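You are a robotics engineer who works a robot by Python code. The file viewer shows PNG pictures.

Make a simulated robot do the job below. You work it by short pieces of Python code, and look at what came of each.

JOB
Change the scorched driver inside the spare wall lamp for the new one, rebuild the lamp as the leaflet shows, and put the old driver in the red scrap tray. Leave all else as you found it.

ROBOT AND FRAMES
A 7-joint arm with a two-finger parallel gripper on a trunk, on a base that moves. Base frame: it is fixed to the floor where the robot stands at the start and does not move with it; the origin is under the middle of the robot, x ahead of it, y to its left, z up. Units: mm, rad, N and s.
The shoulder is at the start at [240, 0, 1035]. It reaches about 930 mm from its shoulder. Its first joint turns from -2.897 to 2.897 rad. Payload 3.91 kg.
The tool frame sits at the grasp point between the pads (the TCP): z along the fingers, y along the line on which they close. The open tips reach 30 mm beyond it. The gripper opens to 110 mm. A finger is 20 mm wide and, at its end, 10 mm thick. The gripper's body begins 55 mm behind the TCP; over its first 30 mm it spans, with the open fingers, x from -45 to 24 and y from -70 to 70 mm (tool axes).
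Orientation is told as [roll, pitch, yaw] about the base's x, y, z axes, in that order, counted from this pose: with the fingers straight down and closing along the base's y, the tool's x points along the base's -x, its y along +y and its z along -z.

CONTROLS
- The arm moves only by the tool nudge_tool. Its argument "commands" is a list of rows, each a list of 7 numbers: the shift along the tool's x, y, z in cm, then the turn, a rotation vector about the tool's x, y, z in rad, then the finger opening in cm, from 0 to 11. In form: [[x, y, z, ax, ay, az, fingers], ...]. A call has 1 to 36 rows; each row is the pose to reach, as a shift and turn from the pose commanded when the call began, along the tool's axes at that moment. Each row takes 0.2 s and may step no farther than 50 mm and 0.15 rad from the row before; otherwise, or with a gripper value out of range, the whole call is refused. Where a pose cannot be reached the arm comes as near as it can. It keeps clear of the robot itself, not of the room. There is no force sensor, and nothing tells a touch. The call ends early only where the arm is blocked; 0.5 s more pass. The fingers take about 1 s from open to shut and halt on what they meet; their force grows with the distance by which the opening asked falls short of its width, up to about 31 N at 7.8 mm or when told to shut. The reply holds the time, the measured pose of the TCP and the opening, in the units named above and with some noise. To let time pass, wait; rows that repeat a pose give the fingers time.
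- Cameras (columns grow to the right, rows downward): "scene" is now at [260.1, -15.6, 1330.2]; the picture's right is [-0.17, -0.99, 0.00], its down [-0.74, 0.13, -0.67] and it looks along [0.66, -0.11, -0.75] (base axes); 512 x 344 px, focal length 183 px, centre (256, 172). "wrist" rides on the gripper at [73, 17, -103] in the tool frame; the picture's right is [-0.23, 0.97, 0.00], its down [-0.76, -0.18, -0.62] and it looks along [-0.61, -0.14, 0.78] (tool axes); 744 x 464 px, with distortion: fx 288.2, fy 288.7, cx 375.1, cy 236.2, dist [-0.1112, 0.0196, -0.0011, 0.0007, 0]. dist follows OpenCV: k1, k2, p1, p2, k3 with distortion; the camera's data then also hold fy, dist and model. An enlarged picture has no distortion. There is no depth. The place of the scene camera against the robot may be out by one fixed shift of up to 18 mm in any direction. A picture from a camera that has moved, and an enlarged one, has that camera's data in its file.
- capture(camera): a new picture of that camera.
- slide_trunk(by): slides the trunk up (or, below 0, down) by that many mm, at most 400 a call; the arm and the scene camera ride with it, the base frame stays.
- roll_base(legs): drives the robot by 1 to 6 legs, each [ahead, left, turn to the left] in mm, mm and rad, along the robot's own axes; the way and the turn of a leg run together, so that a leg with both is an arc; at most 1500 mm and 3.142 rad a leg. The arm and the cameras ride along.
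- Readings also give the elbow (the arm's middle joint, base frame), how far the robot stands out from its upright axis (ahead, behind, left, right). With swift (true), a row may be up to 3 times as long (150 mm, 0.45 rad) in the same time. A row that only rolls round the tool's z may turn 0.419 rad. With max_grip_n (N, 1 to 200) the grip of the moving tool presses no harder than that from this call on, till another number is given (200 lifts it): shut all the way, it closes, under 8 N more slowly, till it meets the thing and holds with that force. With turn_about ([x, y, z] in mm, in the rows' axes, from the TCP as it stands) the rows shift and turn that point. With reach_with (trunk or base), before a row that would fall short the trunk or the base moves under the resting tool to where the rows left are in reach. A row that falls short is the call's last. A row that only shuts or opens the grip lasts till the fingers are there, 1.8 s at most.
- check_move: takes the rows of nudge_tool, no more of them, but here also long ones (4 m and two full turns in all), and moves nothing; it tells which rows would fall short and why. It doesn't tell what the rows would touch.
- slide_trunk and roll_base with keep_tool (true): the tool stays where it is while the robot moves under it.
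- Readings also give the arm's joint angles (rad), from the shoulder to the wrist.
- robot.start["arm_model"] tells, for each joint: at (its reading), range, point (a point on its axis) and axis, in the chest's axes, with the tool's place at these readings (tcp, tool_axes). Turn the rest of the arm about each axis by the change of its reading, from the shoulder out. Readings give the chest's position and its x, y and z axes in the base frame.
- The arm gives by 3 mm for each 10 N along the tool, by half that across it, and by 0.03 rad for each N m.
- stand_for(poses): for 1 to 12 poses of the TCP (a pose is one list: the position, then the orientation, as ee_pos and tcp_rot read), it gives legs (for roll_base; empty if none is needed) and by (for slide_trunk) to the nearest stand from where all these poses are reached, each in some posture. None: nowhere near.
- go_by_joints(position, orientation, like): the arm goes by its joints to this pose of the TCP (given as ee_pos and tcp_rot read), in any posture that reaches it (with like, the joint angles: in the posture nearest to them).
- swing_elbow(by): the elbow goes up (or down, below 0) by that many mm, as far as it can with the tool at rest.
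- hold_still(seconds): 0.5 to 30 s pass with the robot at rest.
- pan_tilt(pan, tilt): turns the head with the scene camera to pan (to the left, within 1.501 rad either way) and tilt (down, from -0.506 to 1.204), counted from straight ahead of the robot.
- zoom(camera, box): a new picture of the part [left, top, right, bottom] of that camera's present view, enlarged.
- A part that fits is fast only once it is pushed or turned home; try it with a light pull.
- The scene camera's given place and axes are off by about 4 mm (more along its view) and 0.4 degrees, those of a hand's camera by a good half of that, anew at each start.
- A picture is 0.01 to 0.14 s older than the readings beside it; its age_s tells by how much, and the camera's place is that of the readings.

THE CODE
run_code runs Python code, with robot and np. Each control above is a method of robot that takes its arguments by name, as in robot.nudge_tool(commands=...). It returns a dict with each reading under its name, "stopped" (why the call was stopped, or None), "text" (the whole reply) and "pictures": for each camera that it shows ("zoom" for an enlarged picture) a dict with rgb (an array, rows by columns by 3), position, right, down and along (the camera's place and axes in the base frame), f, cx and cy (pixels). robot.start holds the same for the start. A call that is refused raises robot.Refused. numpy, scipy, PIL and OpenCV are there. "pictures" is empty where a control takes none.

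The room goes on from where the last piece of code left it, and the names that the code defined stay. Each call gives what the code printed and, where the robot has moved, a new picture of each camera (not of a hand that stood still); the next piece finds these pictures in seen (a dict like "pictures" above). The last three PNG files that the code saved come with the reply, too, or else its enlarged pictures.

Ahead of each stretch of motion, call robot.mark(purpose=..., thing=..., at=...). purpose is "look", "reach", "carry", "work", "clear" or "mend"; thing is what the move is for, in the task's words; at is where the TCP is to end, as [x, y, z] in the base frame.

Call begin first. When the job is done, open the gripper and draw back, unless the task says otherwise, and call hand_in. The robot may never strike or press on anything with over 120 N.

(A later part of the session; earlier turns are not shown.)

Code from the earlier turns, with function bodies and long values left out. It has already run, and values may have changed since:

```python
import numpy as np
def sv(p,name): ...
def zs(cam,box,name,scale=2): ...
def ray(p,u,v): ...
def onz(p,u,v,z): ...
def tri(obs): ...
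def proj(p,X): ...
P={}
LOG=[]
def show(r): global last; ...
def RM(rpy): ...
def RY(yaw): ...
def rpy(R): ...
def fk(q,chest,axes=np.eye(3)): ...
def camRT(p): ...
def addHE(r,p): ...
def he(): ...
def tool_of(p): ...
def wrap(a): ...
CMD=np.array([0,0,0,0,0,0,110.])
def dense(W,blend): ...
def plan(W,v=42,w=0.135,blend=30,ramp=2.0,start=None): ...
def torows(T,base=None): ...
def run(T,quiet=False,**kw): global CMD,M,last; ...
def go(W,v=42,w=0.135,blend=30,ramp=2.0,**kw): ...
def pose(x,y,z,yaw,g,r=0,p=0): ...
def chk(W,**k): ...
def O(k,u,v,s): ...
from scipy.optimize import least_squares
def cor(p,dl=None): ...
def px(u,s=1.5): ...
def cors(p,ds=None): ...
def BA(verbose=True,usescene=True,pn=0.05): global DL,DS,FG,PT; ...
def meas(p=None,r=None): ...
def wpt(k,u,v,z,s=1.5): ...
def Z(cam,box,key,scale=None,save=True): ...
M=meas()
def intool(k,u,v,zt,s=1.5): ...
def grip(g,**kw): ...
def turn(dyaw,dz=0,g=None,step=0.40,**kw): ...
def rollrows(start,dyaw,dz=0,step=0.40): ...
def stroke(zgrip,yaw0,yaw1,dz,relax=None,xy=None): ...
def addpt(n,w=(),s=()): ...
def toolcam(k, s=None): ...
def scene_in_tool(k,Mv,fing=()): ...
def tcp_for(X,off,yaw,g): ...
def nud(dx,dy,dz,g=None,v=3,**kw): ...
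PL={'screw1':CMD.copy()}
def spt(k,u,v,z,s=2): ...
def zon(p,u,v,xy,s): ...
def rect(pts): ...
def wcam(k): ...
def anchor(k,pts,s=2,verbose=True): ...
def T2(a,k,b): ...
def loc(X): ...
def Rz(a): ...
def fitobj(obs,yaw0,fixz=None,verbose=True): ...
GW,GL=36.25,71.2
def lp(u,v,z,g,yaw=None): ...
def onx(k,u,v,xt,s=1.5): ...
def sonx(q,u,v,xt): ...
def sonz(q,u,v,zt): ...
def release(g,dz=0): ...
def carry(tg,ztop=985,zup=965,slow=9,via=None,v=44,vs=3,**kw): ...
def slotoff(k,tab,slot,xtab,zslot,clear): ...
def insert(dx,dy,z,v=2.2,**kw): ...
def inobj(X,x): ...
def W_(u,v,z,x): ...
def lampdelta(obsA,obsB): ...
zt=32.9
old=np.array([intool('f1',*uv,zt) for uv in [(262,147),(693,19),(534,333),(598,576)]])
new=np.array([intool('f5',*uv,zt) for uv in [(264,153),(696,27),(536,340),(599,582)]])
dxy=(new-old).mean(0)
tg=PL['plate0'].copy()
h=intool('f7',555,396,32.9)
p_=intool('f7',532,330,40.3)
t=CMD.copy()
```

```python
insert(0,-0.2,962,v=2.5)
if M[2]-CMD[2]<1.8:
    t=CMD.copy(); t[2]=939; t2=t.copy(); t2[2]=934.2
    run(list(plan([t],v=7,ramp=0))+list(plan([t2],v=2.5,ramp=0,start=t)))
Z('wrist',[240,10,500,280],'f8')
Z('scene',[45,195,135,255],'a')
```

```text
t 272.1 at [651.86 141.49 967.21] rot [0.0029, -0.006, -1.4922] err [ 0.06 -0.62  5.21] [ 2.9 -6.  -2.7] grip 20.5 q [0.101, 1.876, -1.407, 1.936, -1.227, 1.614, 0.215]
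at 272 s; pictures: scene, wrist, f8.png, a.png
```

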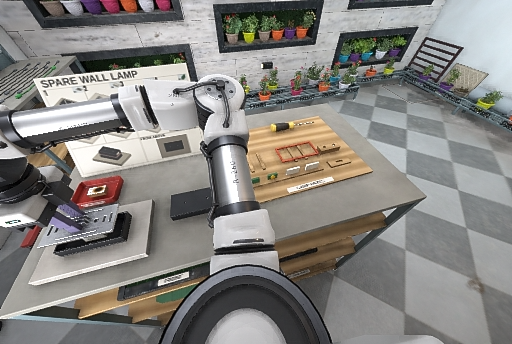

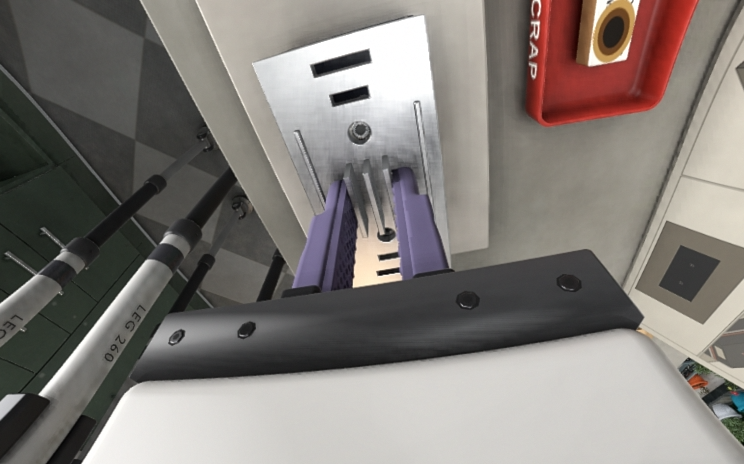

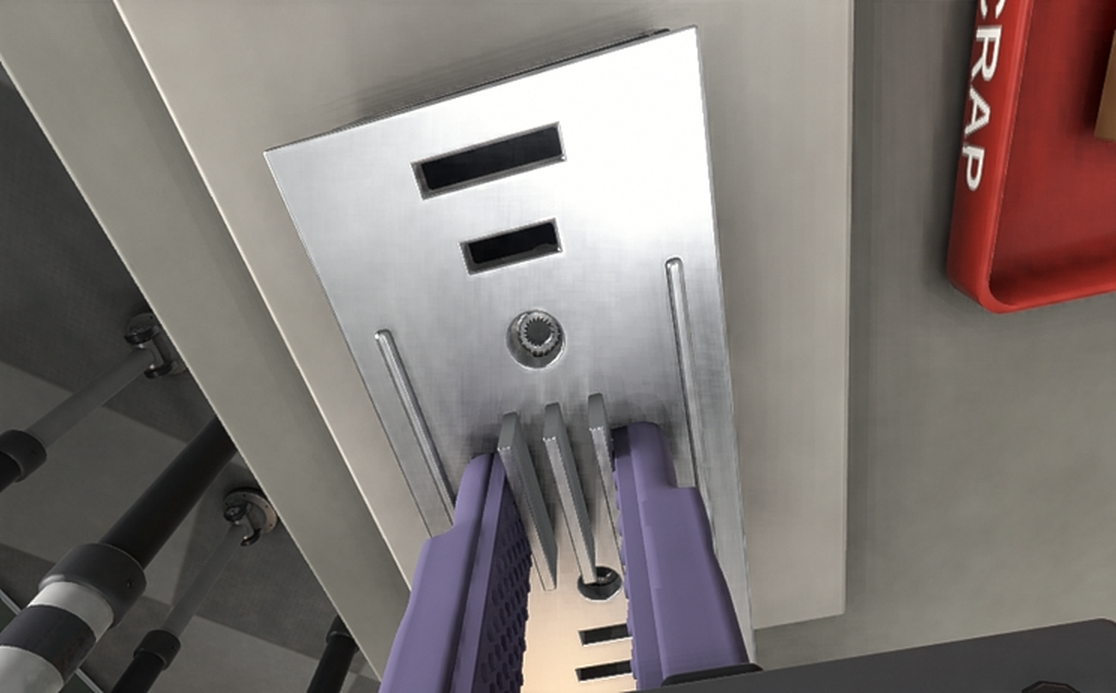

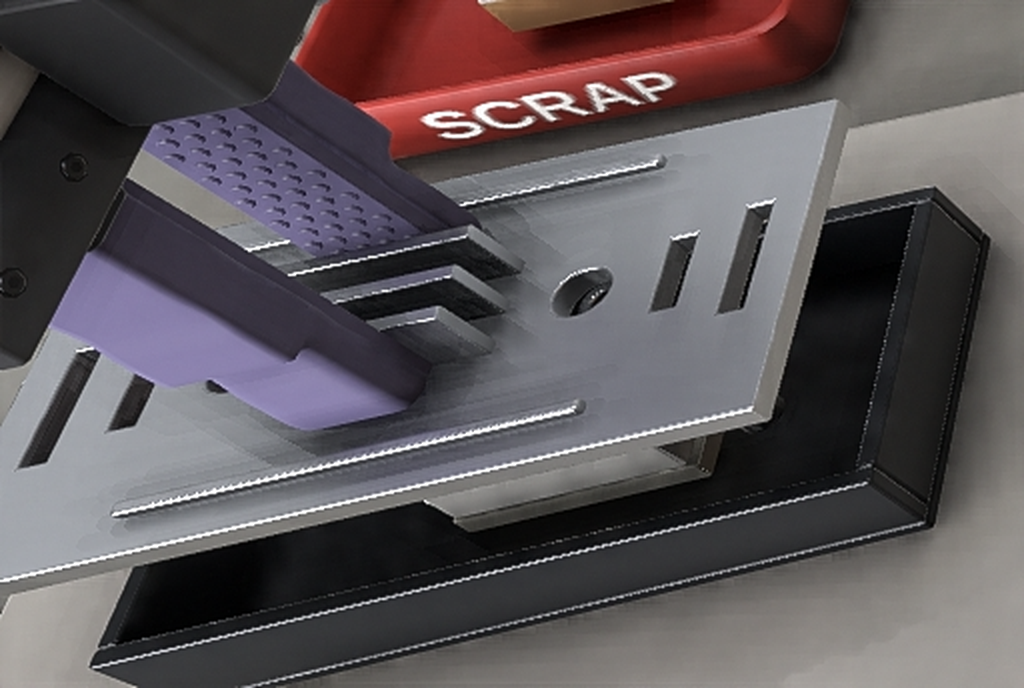

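```python
Z('wrist',[330,105,390,155],'f7')
Z('wrist',[362,215,412,255],'f9')
```

```text
at 272 s; pictures: f7.png, f9.png
```

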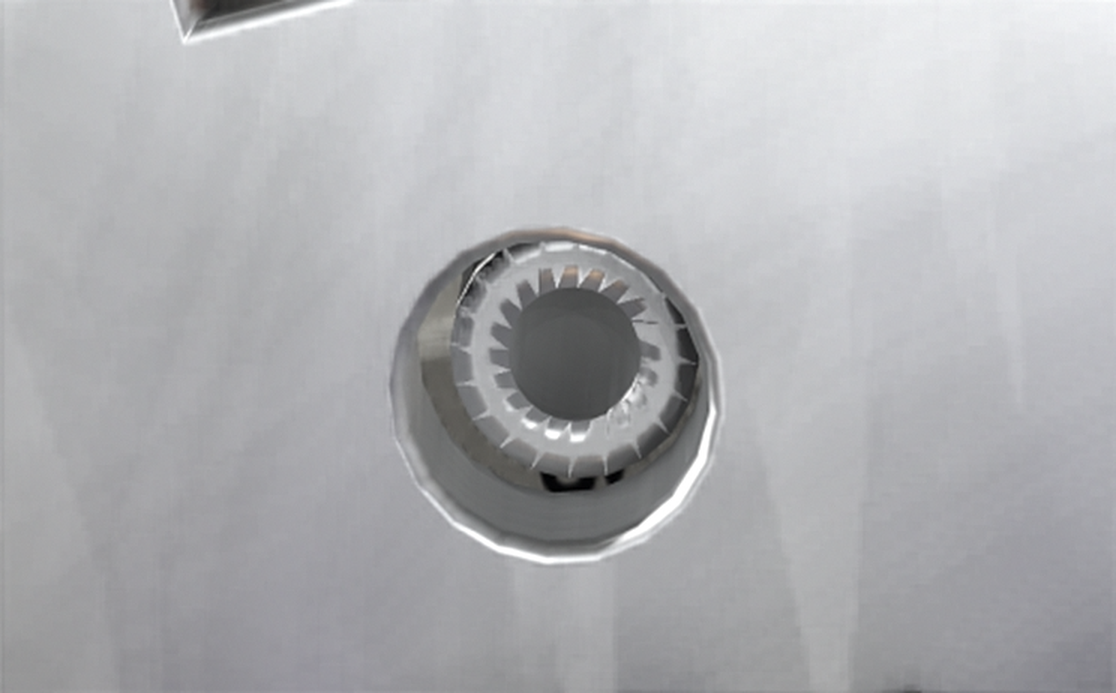

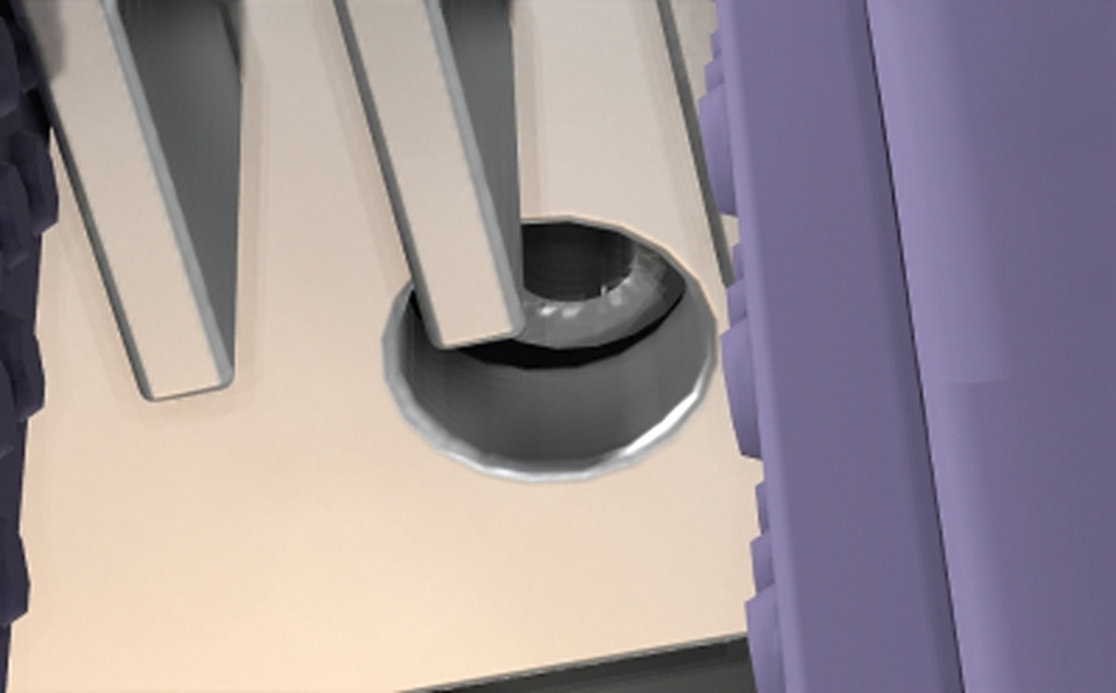

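```python
print('L',intool('f7',575,354,38.9)-intool('f7',555,396,32.9))
print('R hole',intool('f9',551,349,32.9),'post',intool('f9',563,245,38.9), 'post far edge',intool('f9',563,349,39.2),'hole bottom far edge',intool('f9',560,369,38.9))
robot.mark(purpose='mend',thing='carrier plate of the lamp',at=[652.4,141.7,962])
a=CMD.copy(); a[2]=966.2; b=a.copy(); b[:3]+=RY(b[5])@np.array([0.1,0.55,0]); c=b.copy(); c[2]=964.8
run([a,a,b,b,c])
Z('wrist',[330,105,390,155],'f7')
Z('wrist',[362,215,412,255],'f9')
```

```text
L [-0.59  0.32  6.  ]
R hole [-32.03   0.46  32.9 ] post [-32.23   1.03  38.9 ] post far edge [-37.04   0.06  39.2 ] hole bottom far edge [-37.68  -0.19  38.9 ]
t 273.4 at [652.81 140.94 964.53] rot [-0.0024, -0.0014, -1.4898] err [ 0.47 -1.31 -0.27] [-2.4 -1.4 -0.2] grip 20.5 q [0.106, 1.871, -1.407, 1.939, -1.23, 1.609, 0.213]
at 273 s; pictures: scene, wrist, f7.png, f9.png
```

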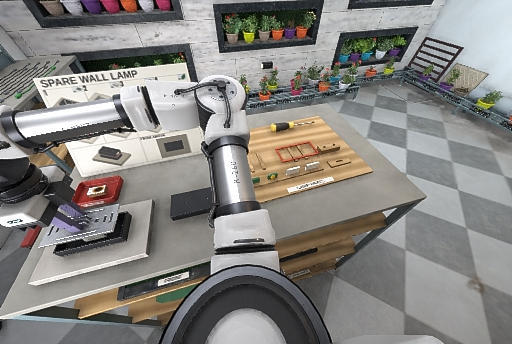

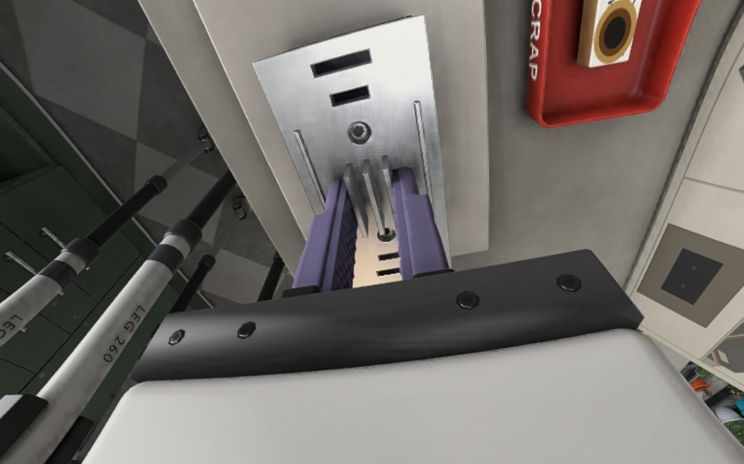

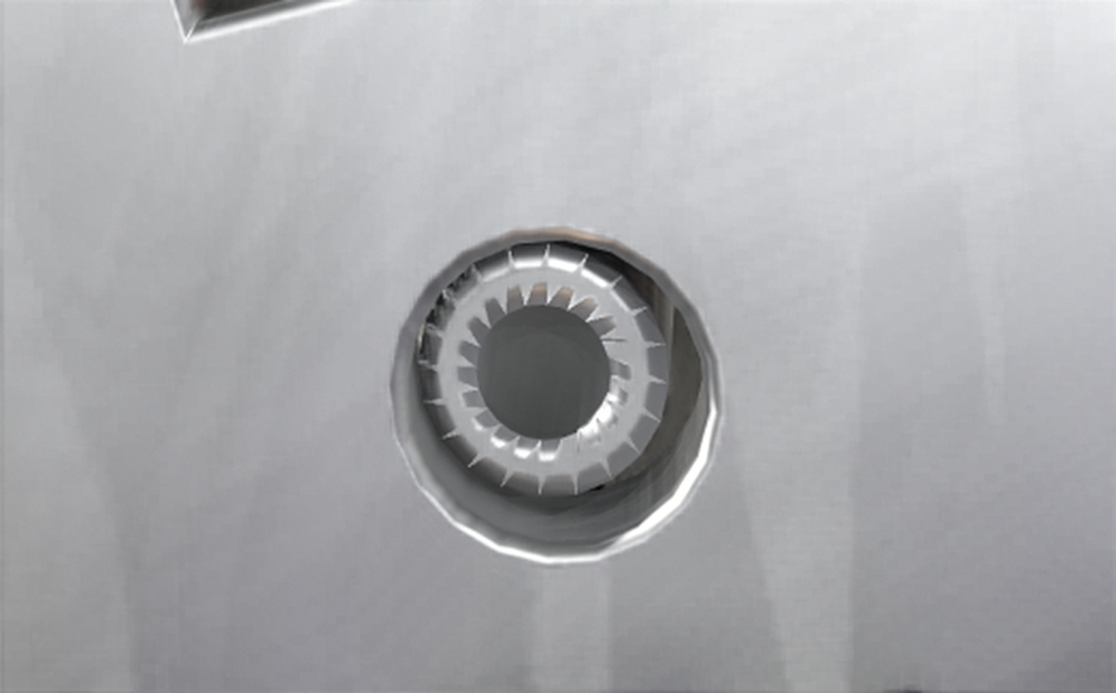

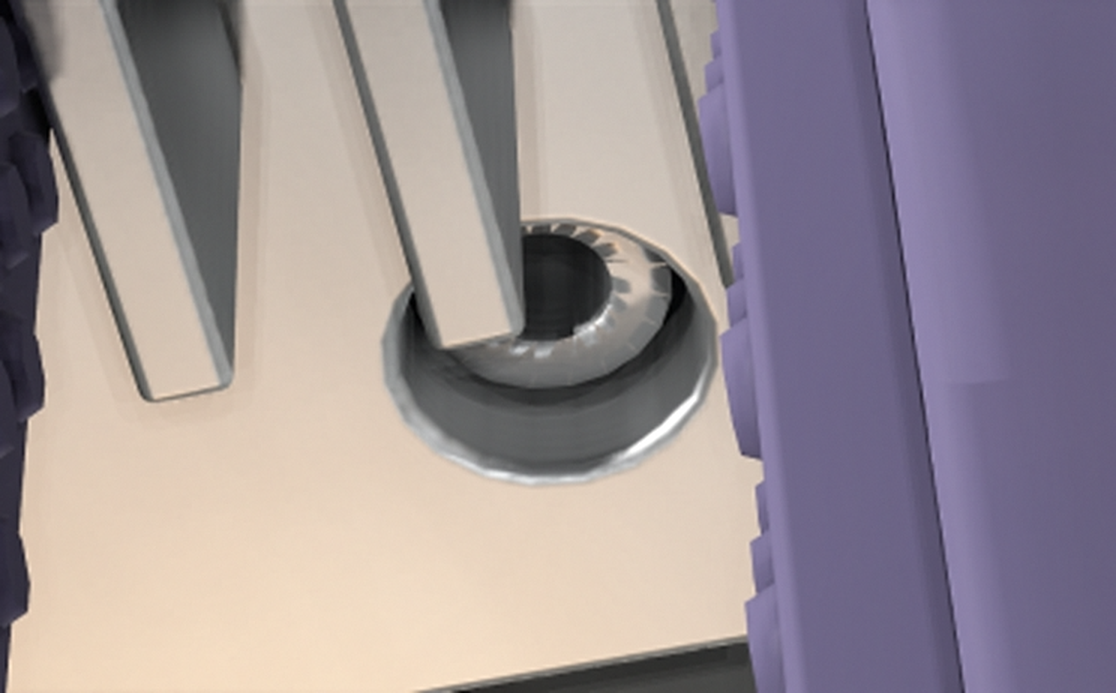

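```python
robot.mark(purpose='carry',thing='carrier plate of the lamp',at=[652.3,141.5,935])
t=CMD.copy(); t[:3]+=RY(t[5])@np.array([-0.1,-0.15,0]); t[2]=939; t2=t.copy(); t2[2]=934.0
run(list(plan([t],v=5.5,ramp=0))+list(plan([t2],v=2.5,ramp=0,start=t)))
Z('wrist',[240,10,500,280],'f8')
Z('scene',[45,195,135,255],'a')
```

```text
t 275.2 at [652.81 141.58 933.94] rot [-0.0038, 0.0015, -1.489] err [ 0.61 -0.56 -0.06] [-3.8  1.5  0.5] grip 20.5 q [0.106, 1.838, -1.459, 1.969, -1.281, 1.566, 0.227]
at 275 s; pictures: scene, wrist, f8.png, a.png
```

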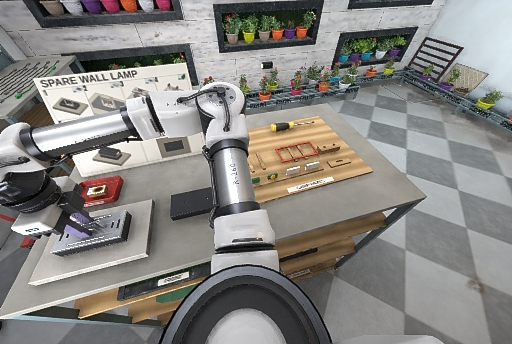

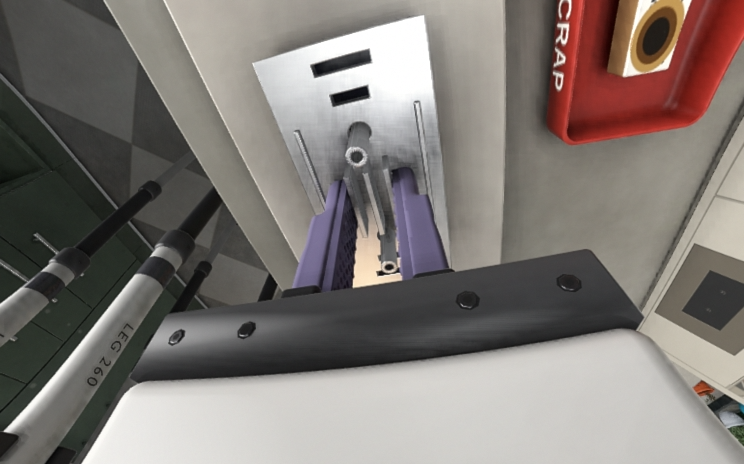

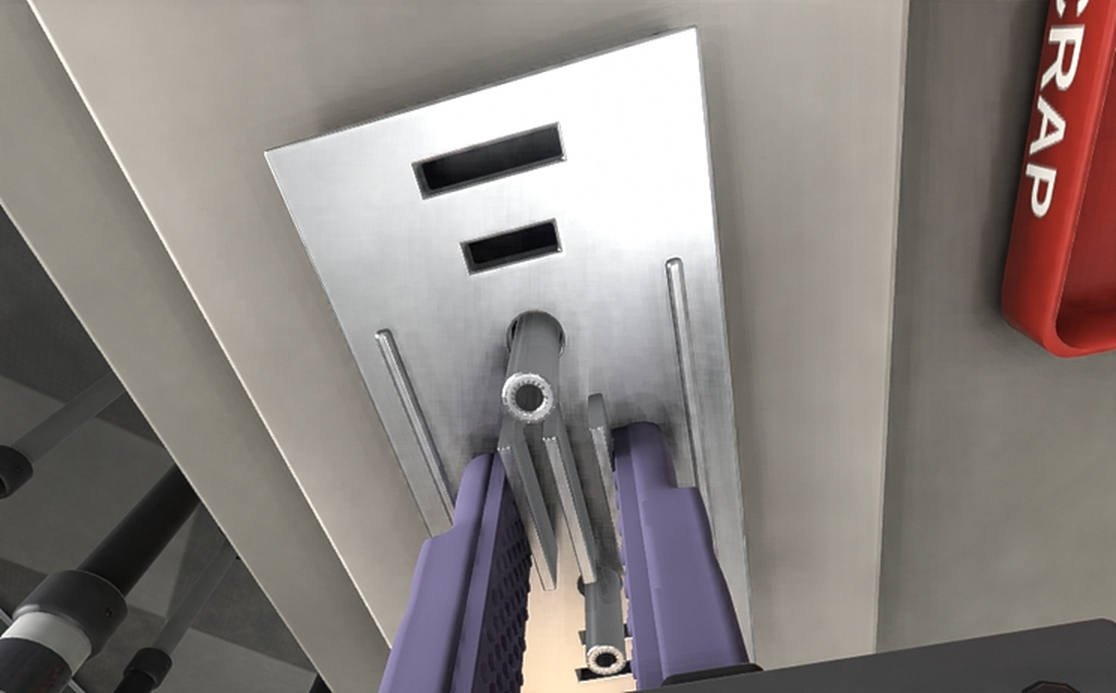

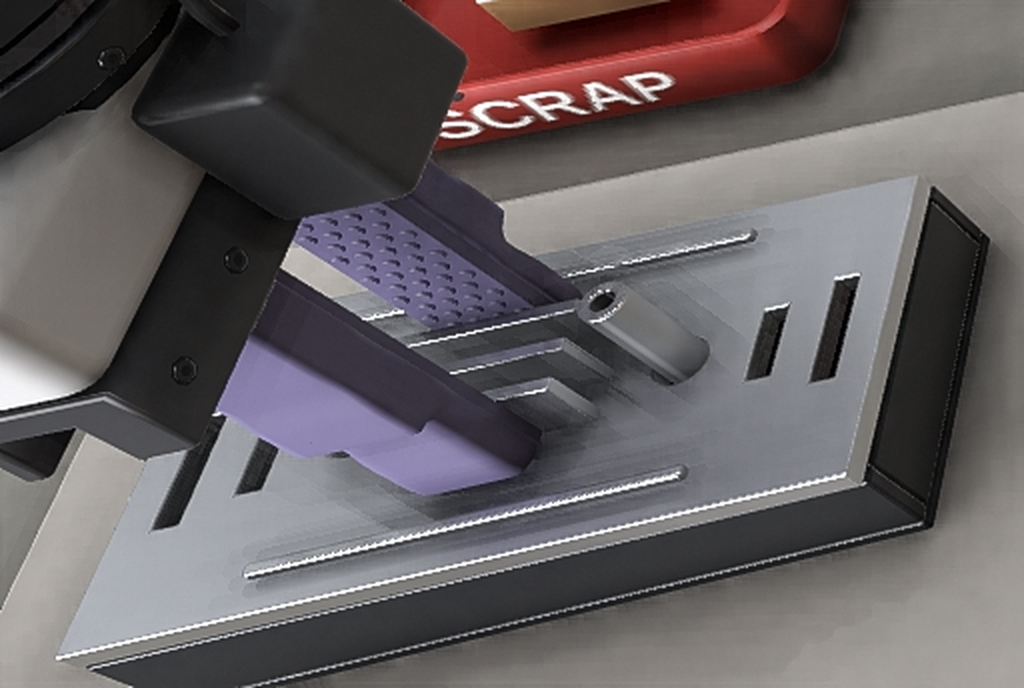

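```python
a=CMD.copy(); a[5]+=0.005; a[0]+=0.1; a[2]-=0.3; b=a.copy(); b[6]=34
run([a,a,b],quiet=True)
Z('wrist',[240,10,500,280],'f9')
robot.mark(purpose='clear',thing='carrier plate of the lamp',at=[652.3,141.5,985])
def fetch(tg,gopen,zpre,ztop=985,zup=970,first=None):
    b=CMD.copy(); b[2]=ztop; up=tg.copy(); up[2]=zup; up[6]=gopen; pre=up.copy(); pre[2]=zpre
    return go([b,up,pre],v=44,blend=[22,30],ramp=2.2)
tg=PL['brdR'].copy()
robot.mark(purpose='reach',thing='right LED board of the lamp',at=tg[:3].tolist())
fetch(tg,44,926)
Z('wrist',[290,120,460,250],'k1')
Z('scene',[45,195,135,255],'a')
```

```text
t 279.7 at [ 760.02 -338.    926.54] rot [0.0014, -0.004, -3.0074] err [ 0.44 -1.21  0.54] [ 1.4 -4.   0.2] grip 43.7 q [1.405, 1.721, -1.374, 2.124, -1.337, 1.662, 0.611]
at 280 s; pictures: scene, wrist, f9.png, k1.png, a.png
```

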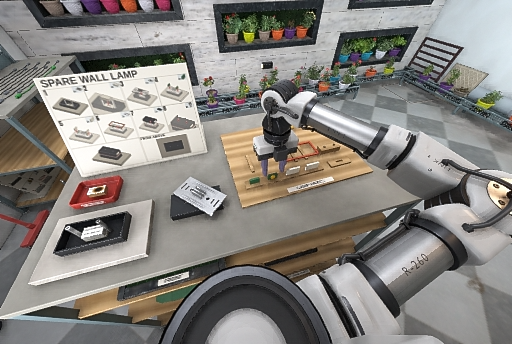

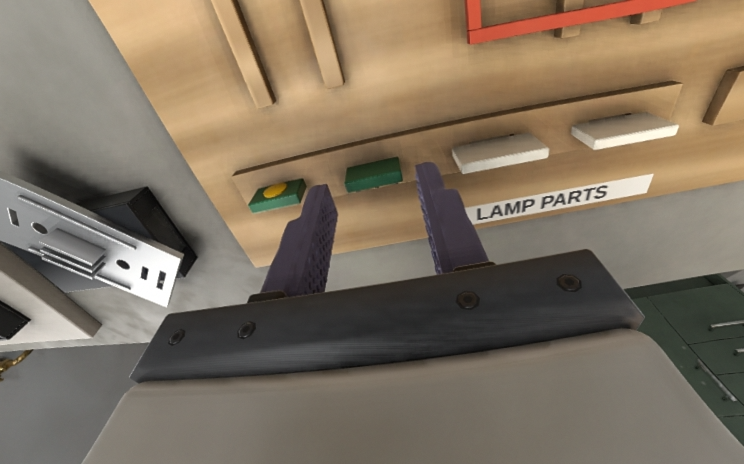

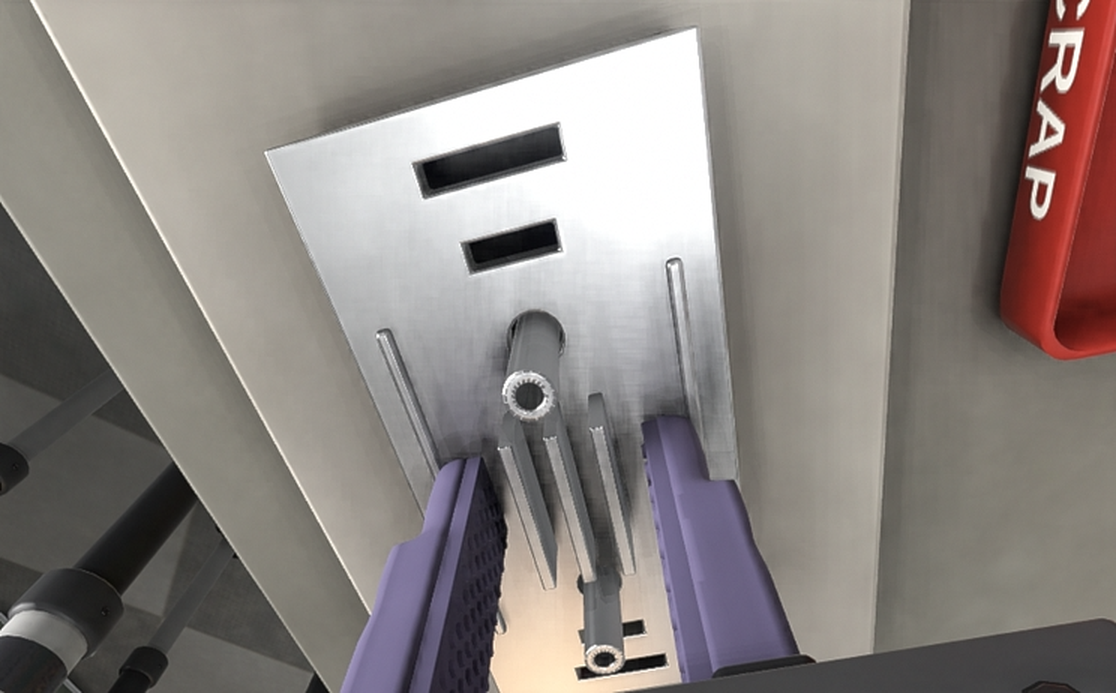

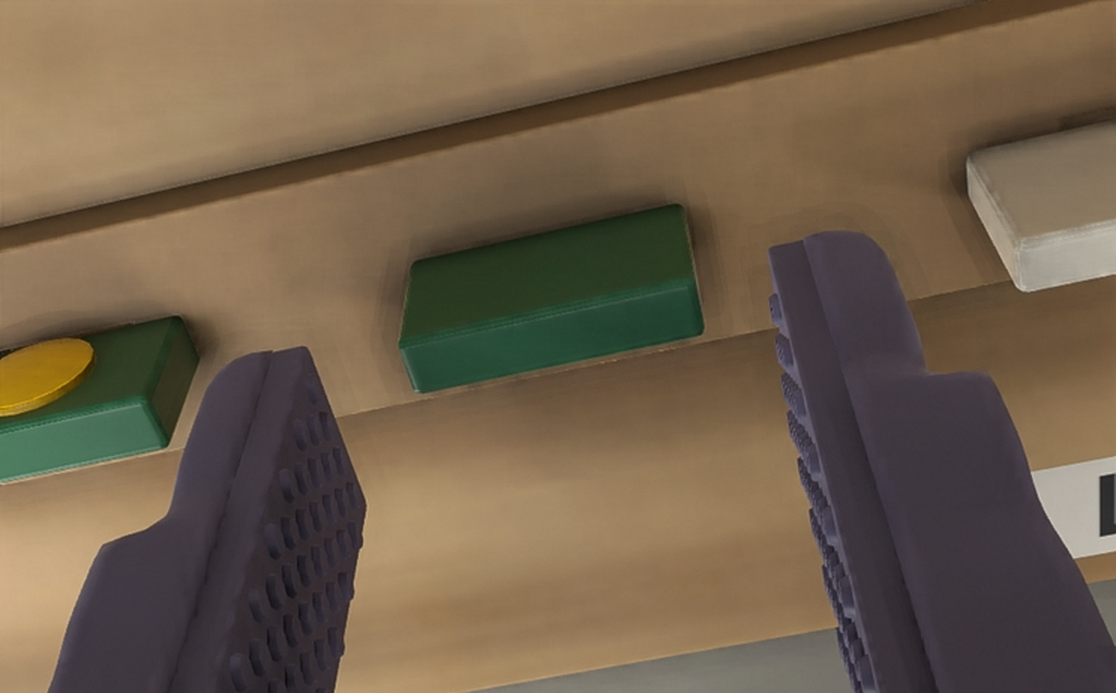

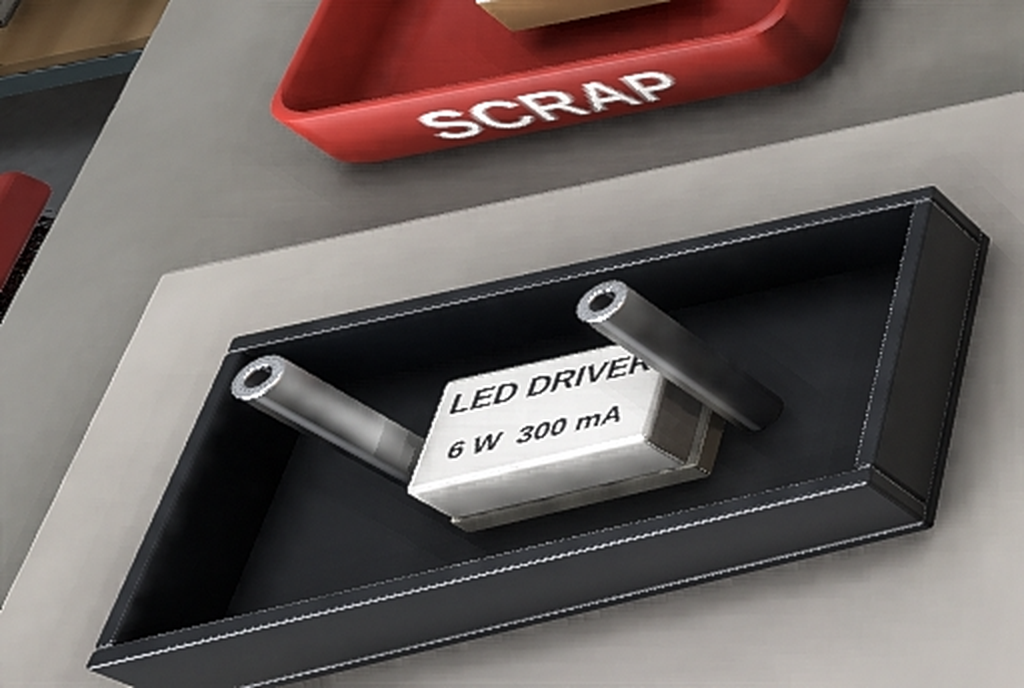

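```python
Z('scene',[160,165,240,230],'m0')
Z('wrist',[0,160,215,330],'m1')
print(LOG[-3:])
```

```text
[(275.2, array([652.2 , 142.14, 934.  ,   0.  ,   0.  ,  -1.49,   0.  ]), array([652.81, 141.58, 933.94,  -0.  ,   0.  ,  -1.49]), 20.5, [0.106, 1.838, -1.459, 1.969, -1.281, 1.566, 0.227]), (276.1, array([652.3 , 142.14, 933.7 ,   0.  ,   0.  ,  -1.48,  34.  ]), array([652.65, 141.41, 934.47,  -0.  ,   0.  ,  -1.48]), 32.7, [0.106, 1.838, -1.459, 1.97, -1.283, 1.566, 0.22]), (279.7, array([ 759.59, -336.79,  926.  ,    0.  ,    0.  ,   -3.01,   44.  ]), array([ 760.02, -338.  ,  926.54,    0.  ,   -0.  ,   -3.01]), 43.7, [1.405, 1.721, -1.374, 2.124, -1.337, 1.662, 0.611])]
at 280 s; pictures: m0.png, m1.png
```

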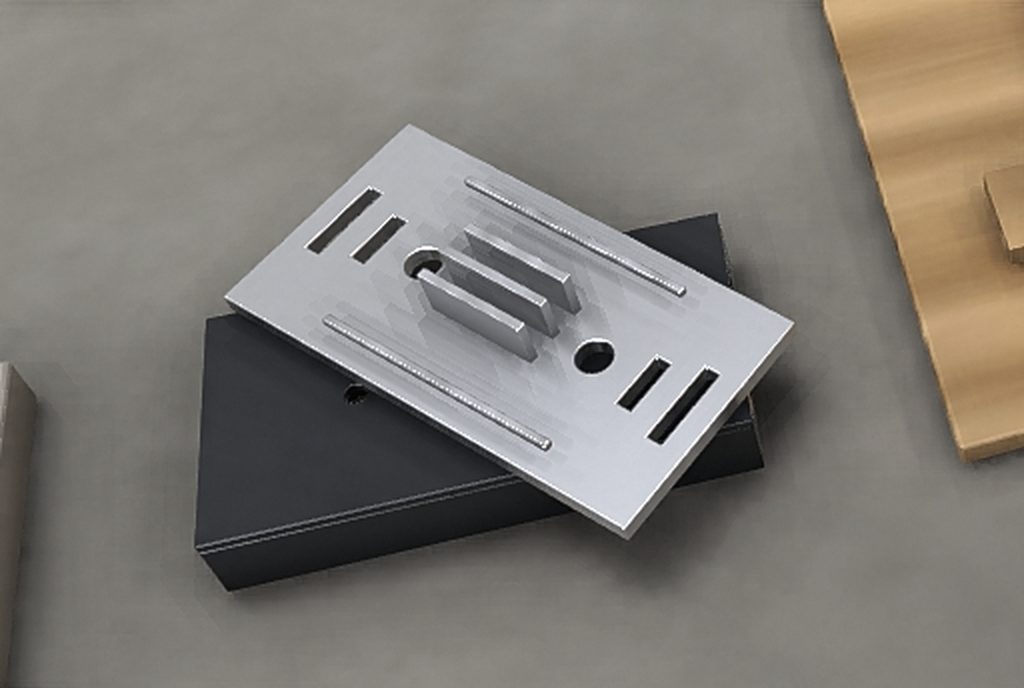

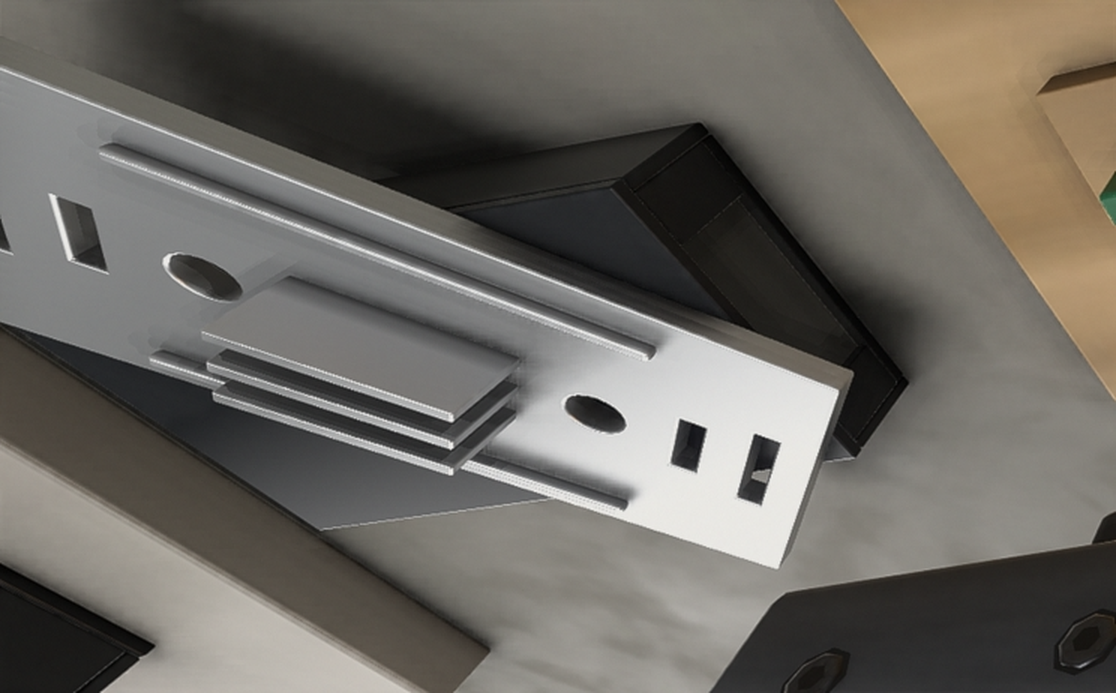

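```python
cc=[spt('m0',*uv,882.6) for uv in [(224,299),(624,531),(796,322),(409,123)]]; c,yy,L,Wd=rect(cc); print(c,yy,L,Wd)
print(rect([spt('m0',*uv,876.4) for uv in [(194,545),(752,421),(717,213),(206,319)]]))
robot.mark(purpose='mend',thing='carrier plate of the lamp',at=[float(c[0]),float(c[1]),917])
tg=pose(c[0],c[1],942,yy-np.pi/2,29)
b=CMD.copy(); b[2]=965; up=tg.copy(); up[2]=975
go([b,up,tg],v=42,blend=[20,20],ramp=2.2)
Z('wrist',[220,0,520,280],'m2')
```

```text
[ 724.97 -111.98  882.6 ] -0.7014739615010002 141.49228232122965 72.67162483982585
(array([ 711.8 , -101.56,  876.4 ]), np.float64(0.0820584264179239), np.float64(141.77540097495924), np.float64(71.52228225311788))
t 281.9 at [ 725.71 -111.87  941.48] rot [0.0007, 0.0018, -2.2716] err [ 0.74  0.11 -0.52] [0.7 1.8 0.6] grip 29.8 q [0.888, 1.796, -1.328, 2.244, -1.246, 1.613, 0.524]
at 282 s; pictures: scene, wrist, m2.png
```

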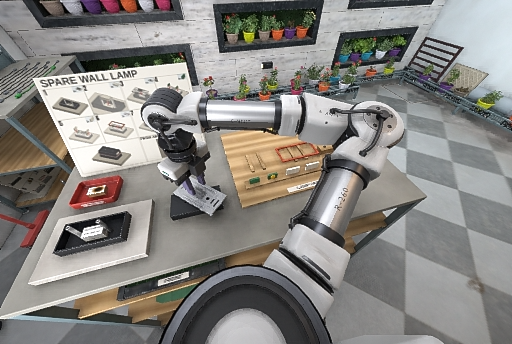

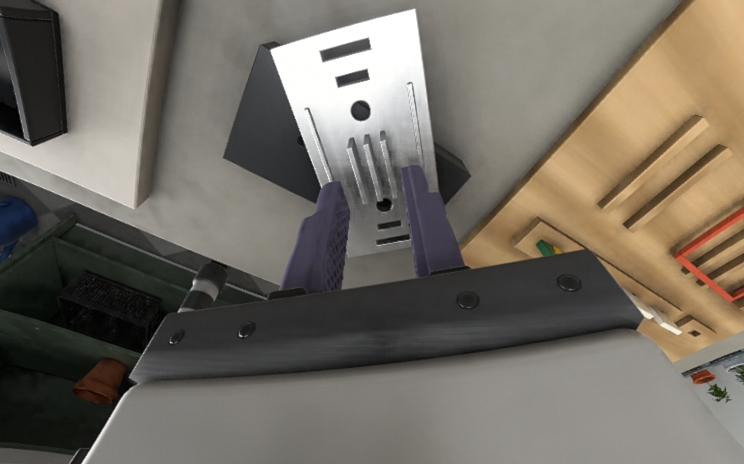

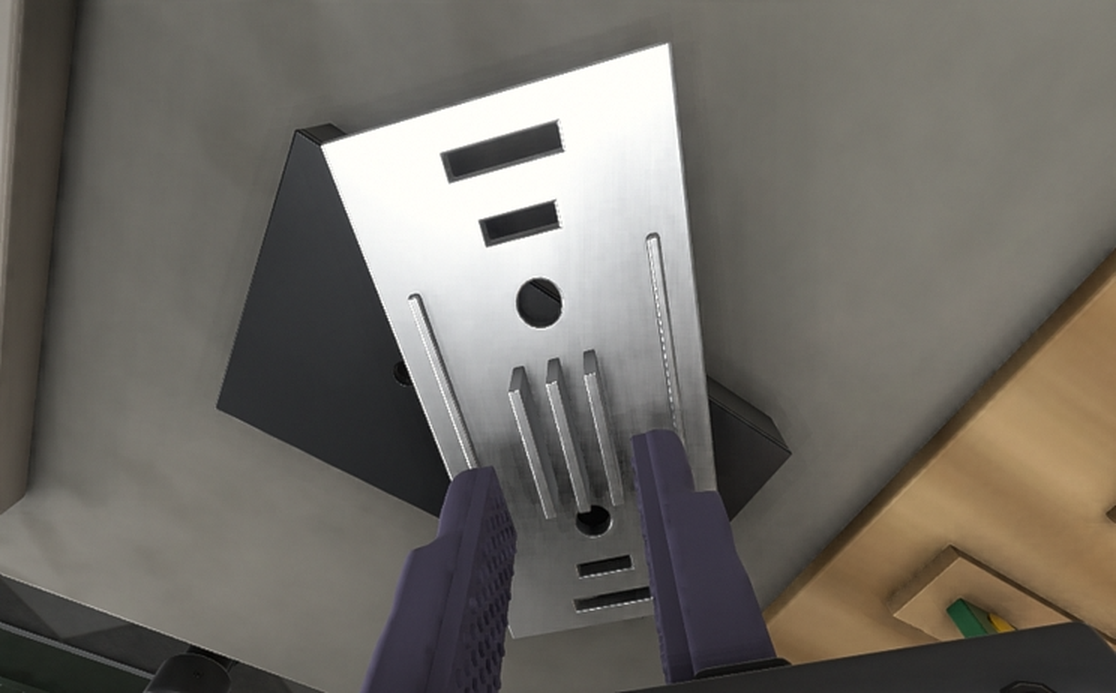

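```python
zp=882.6
PM=[((320,145),(-GW,GL,zp)),((668,43),(GW,GL,zp)),((514,639),(-GW,-GL,zp)),((539,303),(0,31,zp)),((594,521),(0,-31,zp))]
xq,rel=fitobj([('m2',*uv,X) for uv,X in PM],-0.7)
t=pose(xq[0]-.4,xq[1],zp+(xq[2]*.5)+34.6,xq[3]-np.pi/2,28.5)
T=list(plan([t],v=12,ramp=1.5)); b=t.copy(); b[6]=0
run(T+[t,b])
Z('wrist',[240,10,500,280],'f5')
```

```text
thing [ 727.61 -110.33   -2.11] -0.6997 tcp in thing [ -0.46  -2.4  943.6 ] -1.5719 max res mm 0.28
t 283.5 at [ 727.65 -110.5   916.47] rot [-0.0005, 0.0039, -2.2733] err [ 0.44 -0.18  0.33] [-0.5  3.9 -2.8] grip 20.6 q [0.883, 1.768, -1.391, 2.258, -1.304, 1.578, 0.527]
at 284 s; pictures: scene, wrist, f5.png
```

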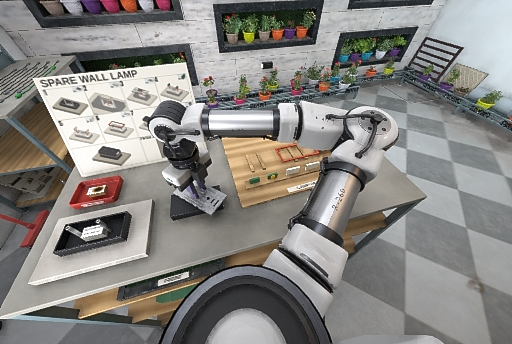

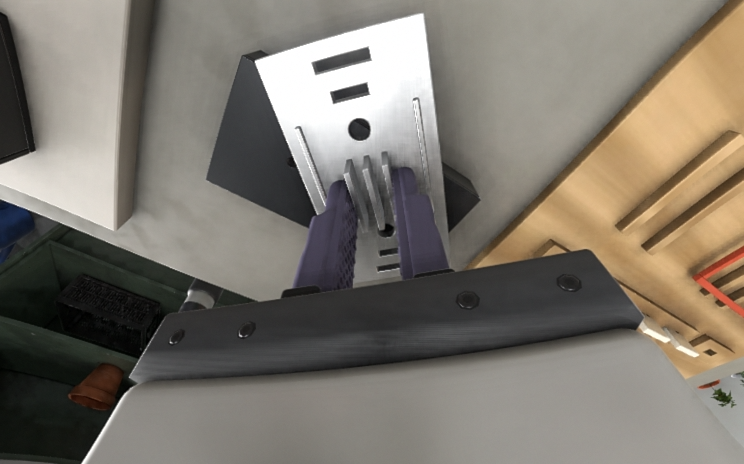

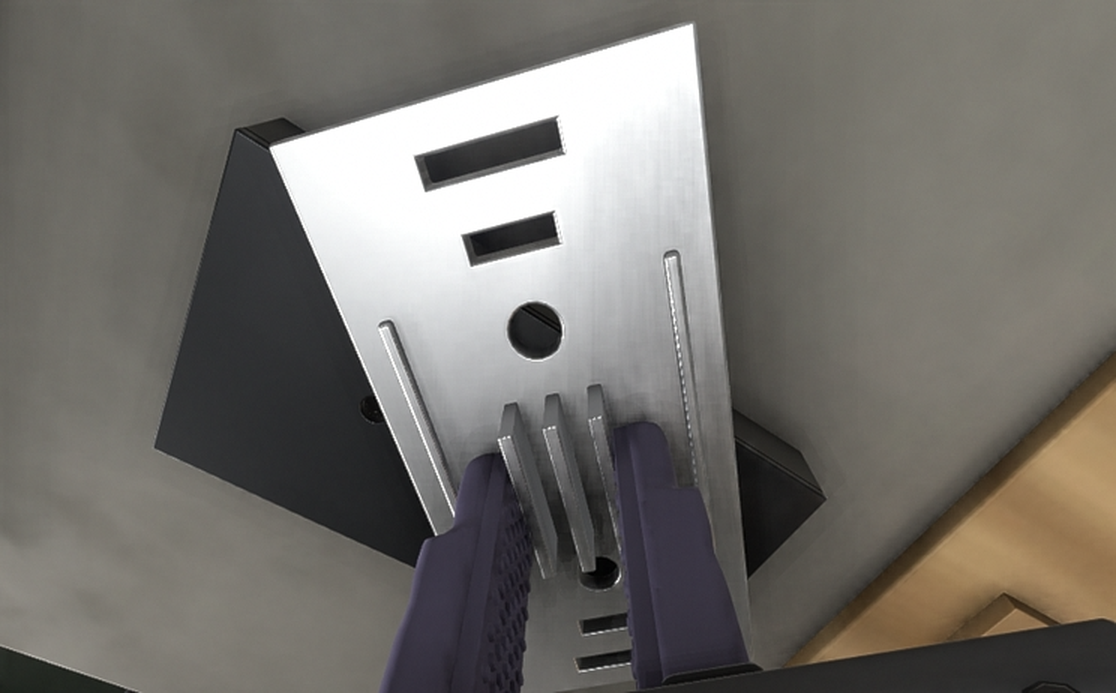

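```python
def fithand(k,obs,z0,verbose=True):
    """obs: ((u,v),(a,b,h)) with a,b in the lamp's axes (a = tool y, b = tool x), h up. Gives x,y,z,turn in the tool frame."""
    c=toolcam(k)
    def res(x):
        r=[]
        for (u,v),(a,b,h) in obs:
            X=Rz(x[3])@np.array([b,a,-h])+x[:3]; r+=list((proj(c,X)-[px(u),px(v)])/c['f']*150)
        return r
    s=least_squares(res,[0,0,z0,0],x_scale=[1,1,1,.01])
    if verbose: print('in hand',s.x[:3],round(s.x[3],4),'res',np.abs(s.fun).max().round(2))
    return s.x
mod=[(-GW,GL,0),(GW,GL,0),(0,31,0),(0,-31,0)]
hA=fithand('f8',list(zip([(264,153),(696,27),(536,340),(599,582)],mod)),33)
hB=fithand('f5',list(zip([(270,147),(693,23),(536,330),(598,572)],mod)),33)
dh=hB-hA
tg=pose(652.25,142.14,967.2+dh[2]+1.8,-1.486,0); tg[:3]-=RY(tg[5])@np.array([dh[0],dh[1],0]); print(dh,tg)
robot.mark(purpose='mend',thing='carrier plate of the lamp',at=[float(tg[0]),float(tg[1]),937])
carry(tg,ztop=990,zup=1010,slow=9,v=38)
Z('wrist',[330,105,390,155],'f7')
Z('wrist',[362,215,412,255],'f9')
```

```text
in hand [-0.6   0.34 33.11] -0.0007 res 0.18
in hand [-0.03  0.36 36.71] -0.0003 res 0.15
[0.56 0.02 3.59 0.  ] [652.27 141.58 972.59   0.     0.    -1.49   0.  ]
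t 286.8 at [653.5  140.16 971.93] rot [0.0001, -0.0018, -1.4907] err [ 1.22 -1.41 -0.67] [ 0.1 -1.8 -4.7] grip 20.6 q [0.108, 1.888, -1.393, 1.93, -1.21, 1.62, 0.208]
at 287 s; pictures: scene, wrist, f7.png, f9.png
```

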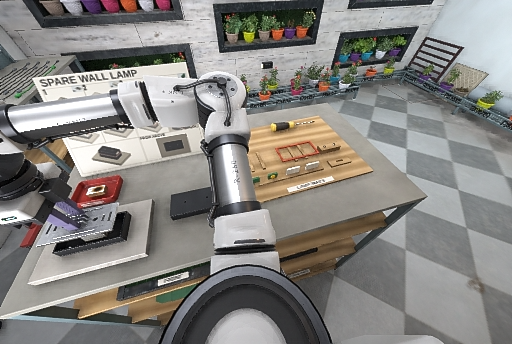

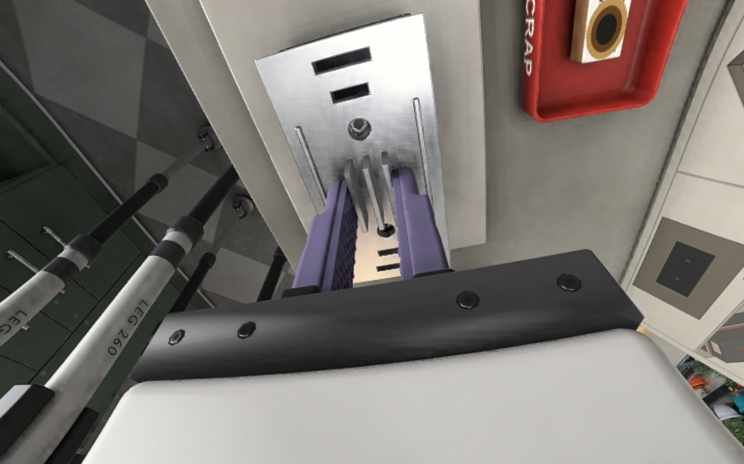

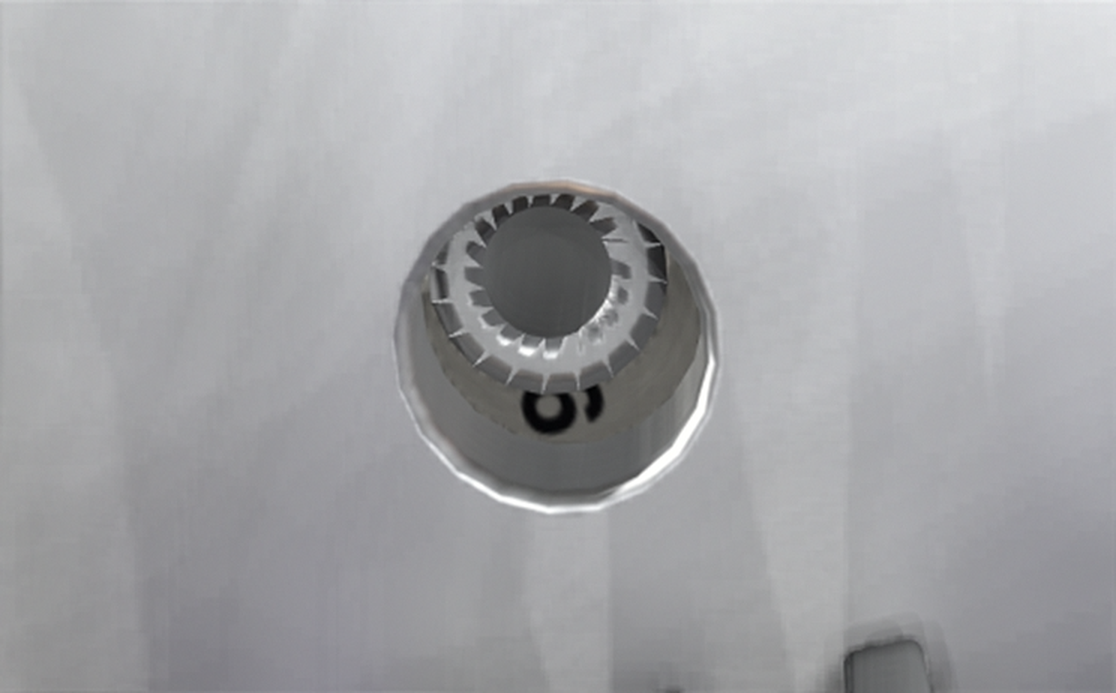

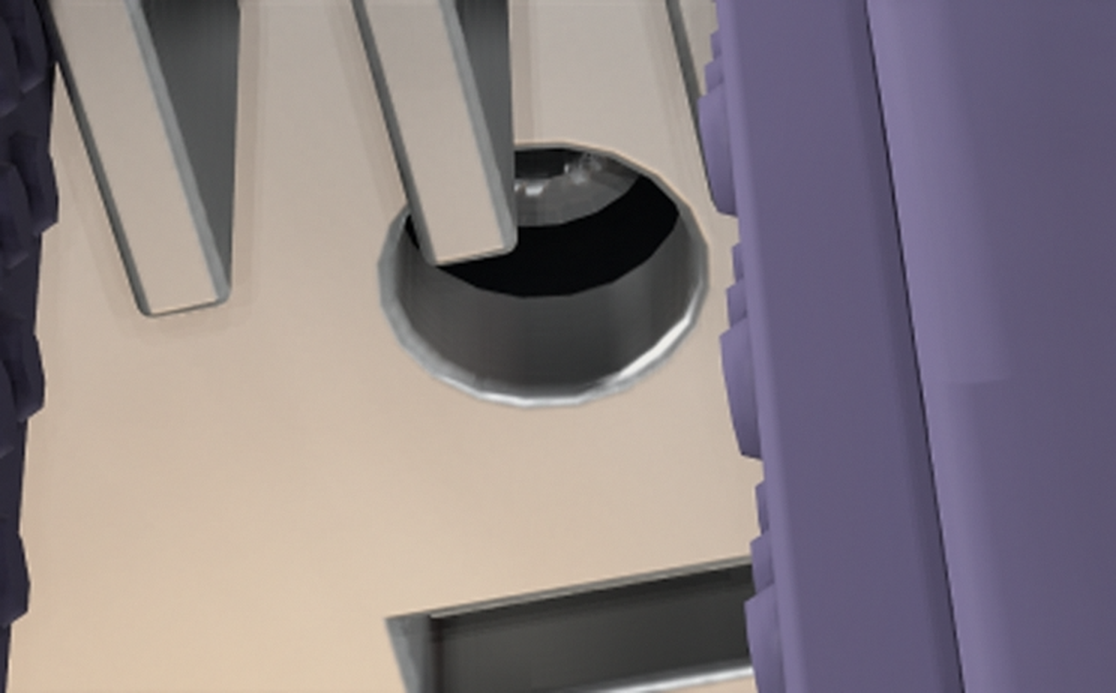

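```python
print('L',intool('f7',547,272,44.2)-intool('f7',557,347,36.7))
insert(0.1,-0.15,968.6,v=1.4)
Z('wrist',[330,105,390,155],'f7')
Z('wrist',[362,215,412,255],'f9')
```

```text
L [ 0.47 -0.6   7.5 ]
t 287.9 at [651.6  140.64 968.85] rot [-0.0008, -0.0035, -1.4924] err [-0.52 -1.03  0.25] [-0.8 -3.5 -6.4] grip 20.6 q [0.106, 1.885, -1.4, 1.934, -1.216, 1.614, 0.211]
at 288 s; pictures: scene, wrist, f7.png, f9.png
```

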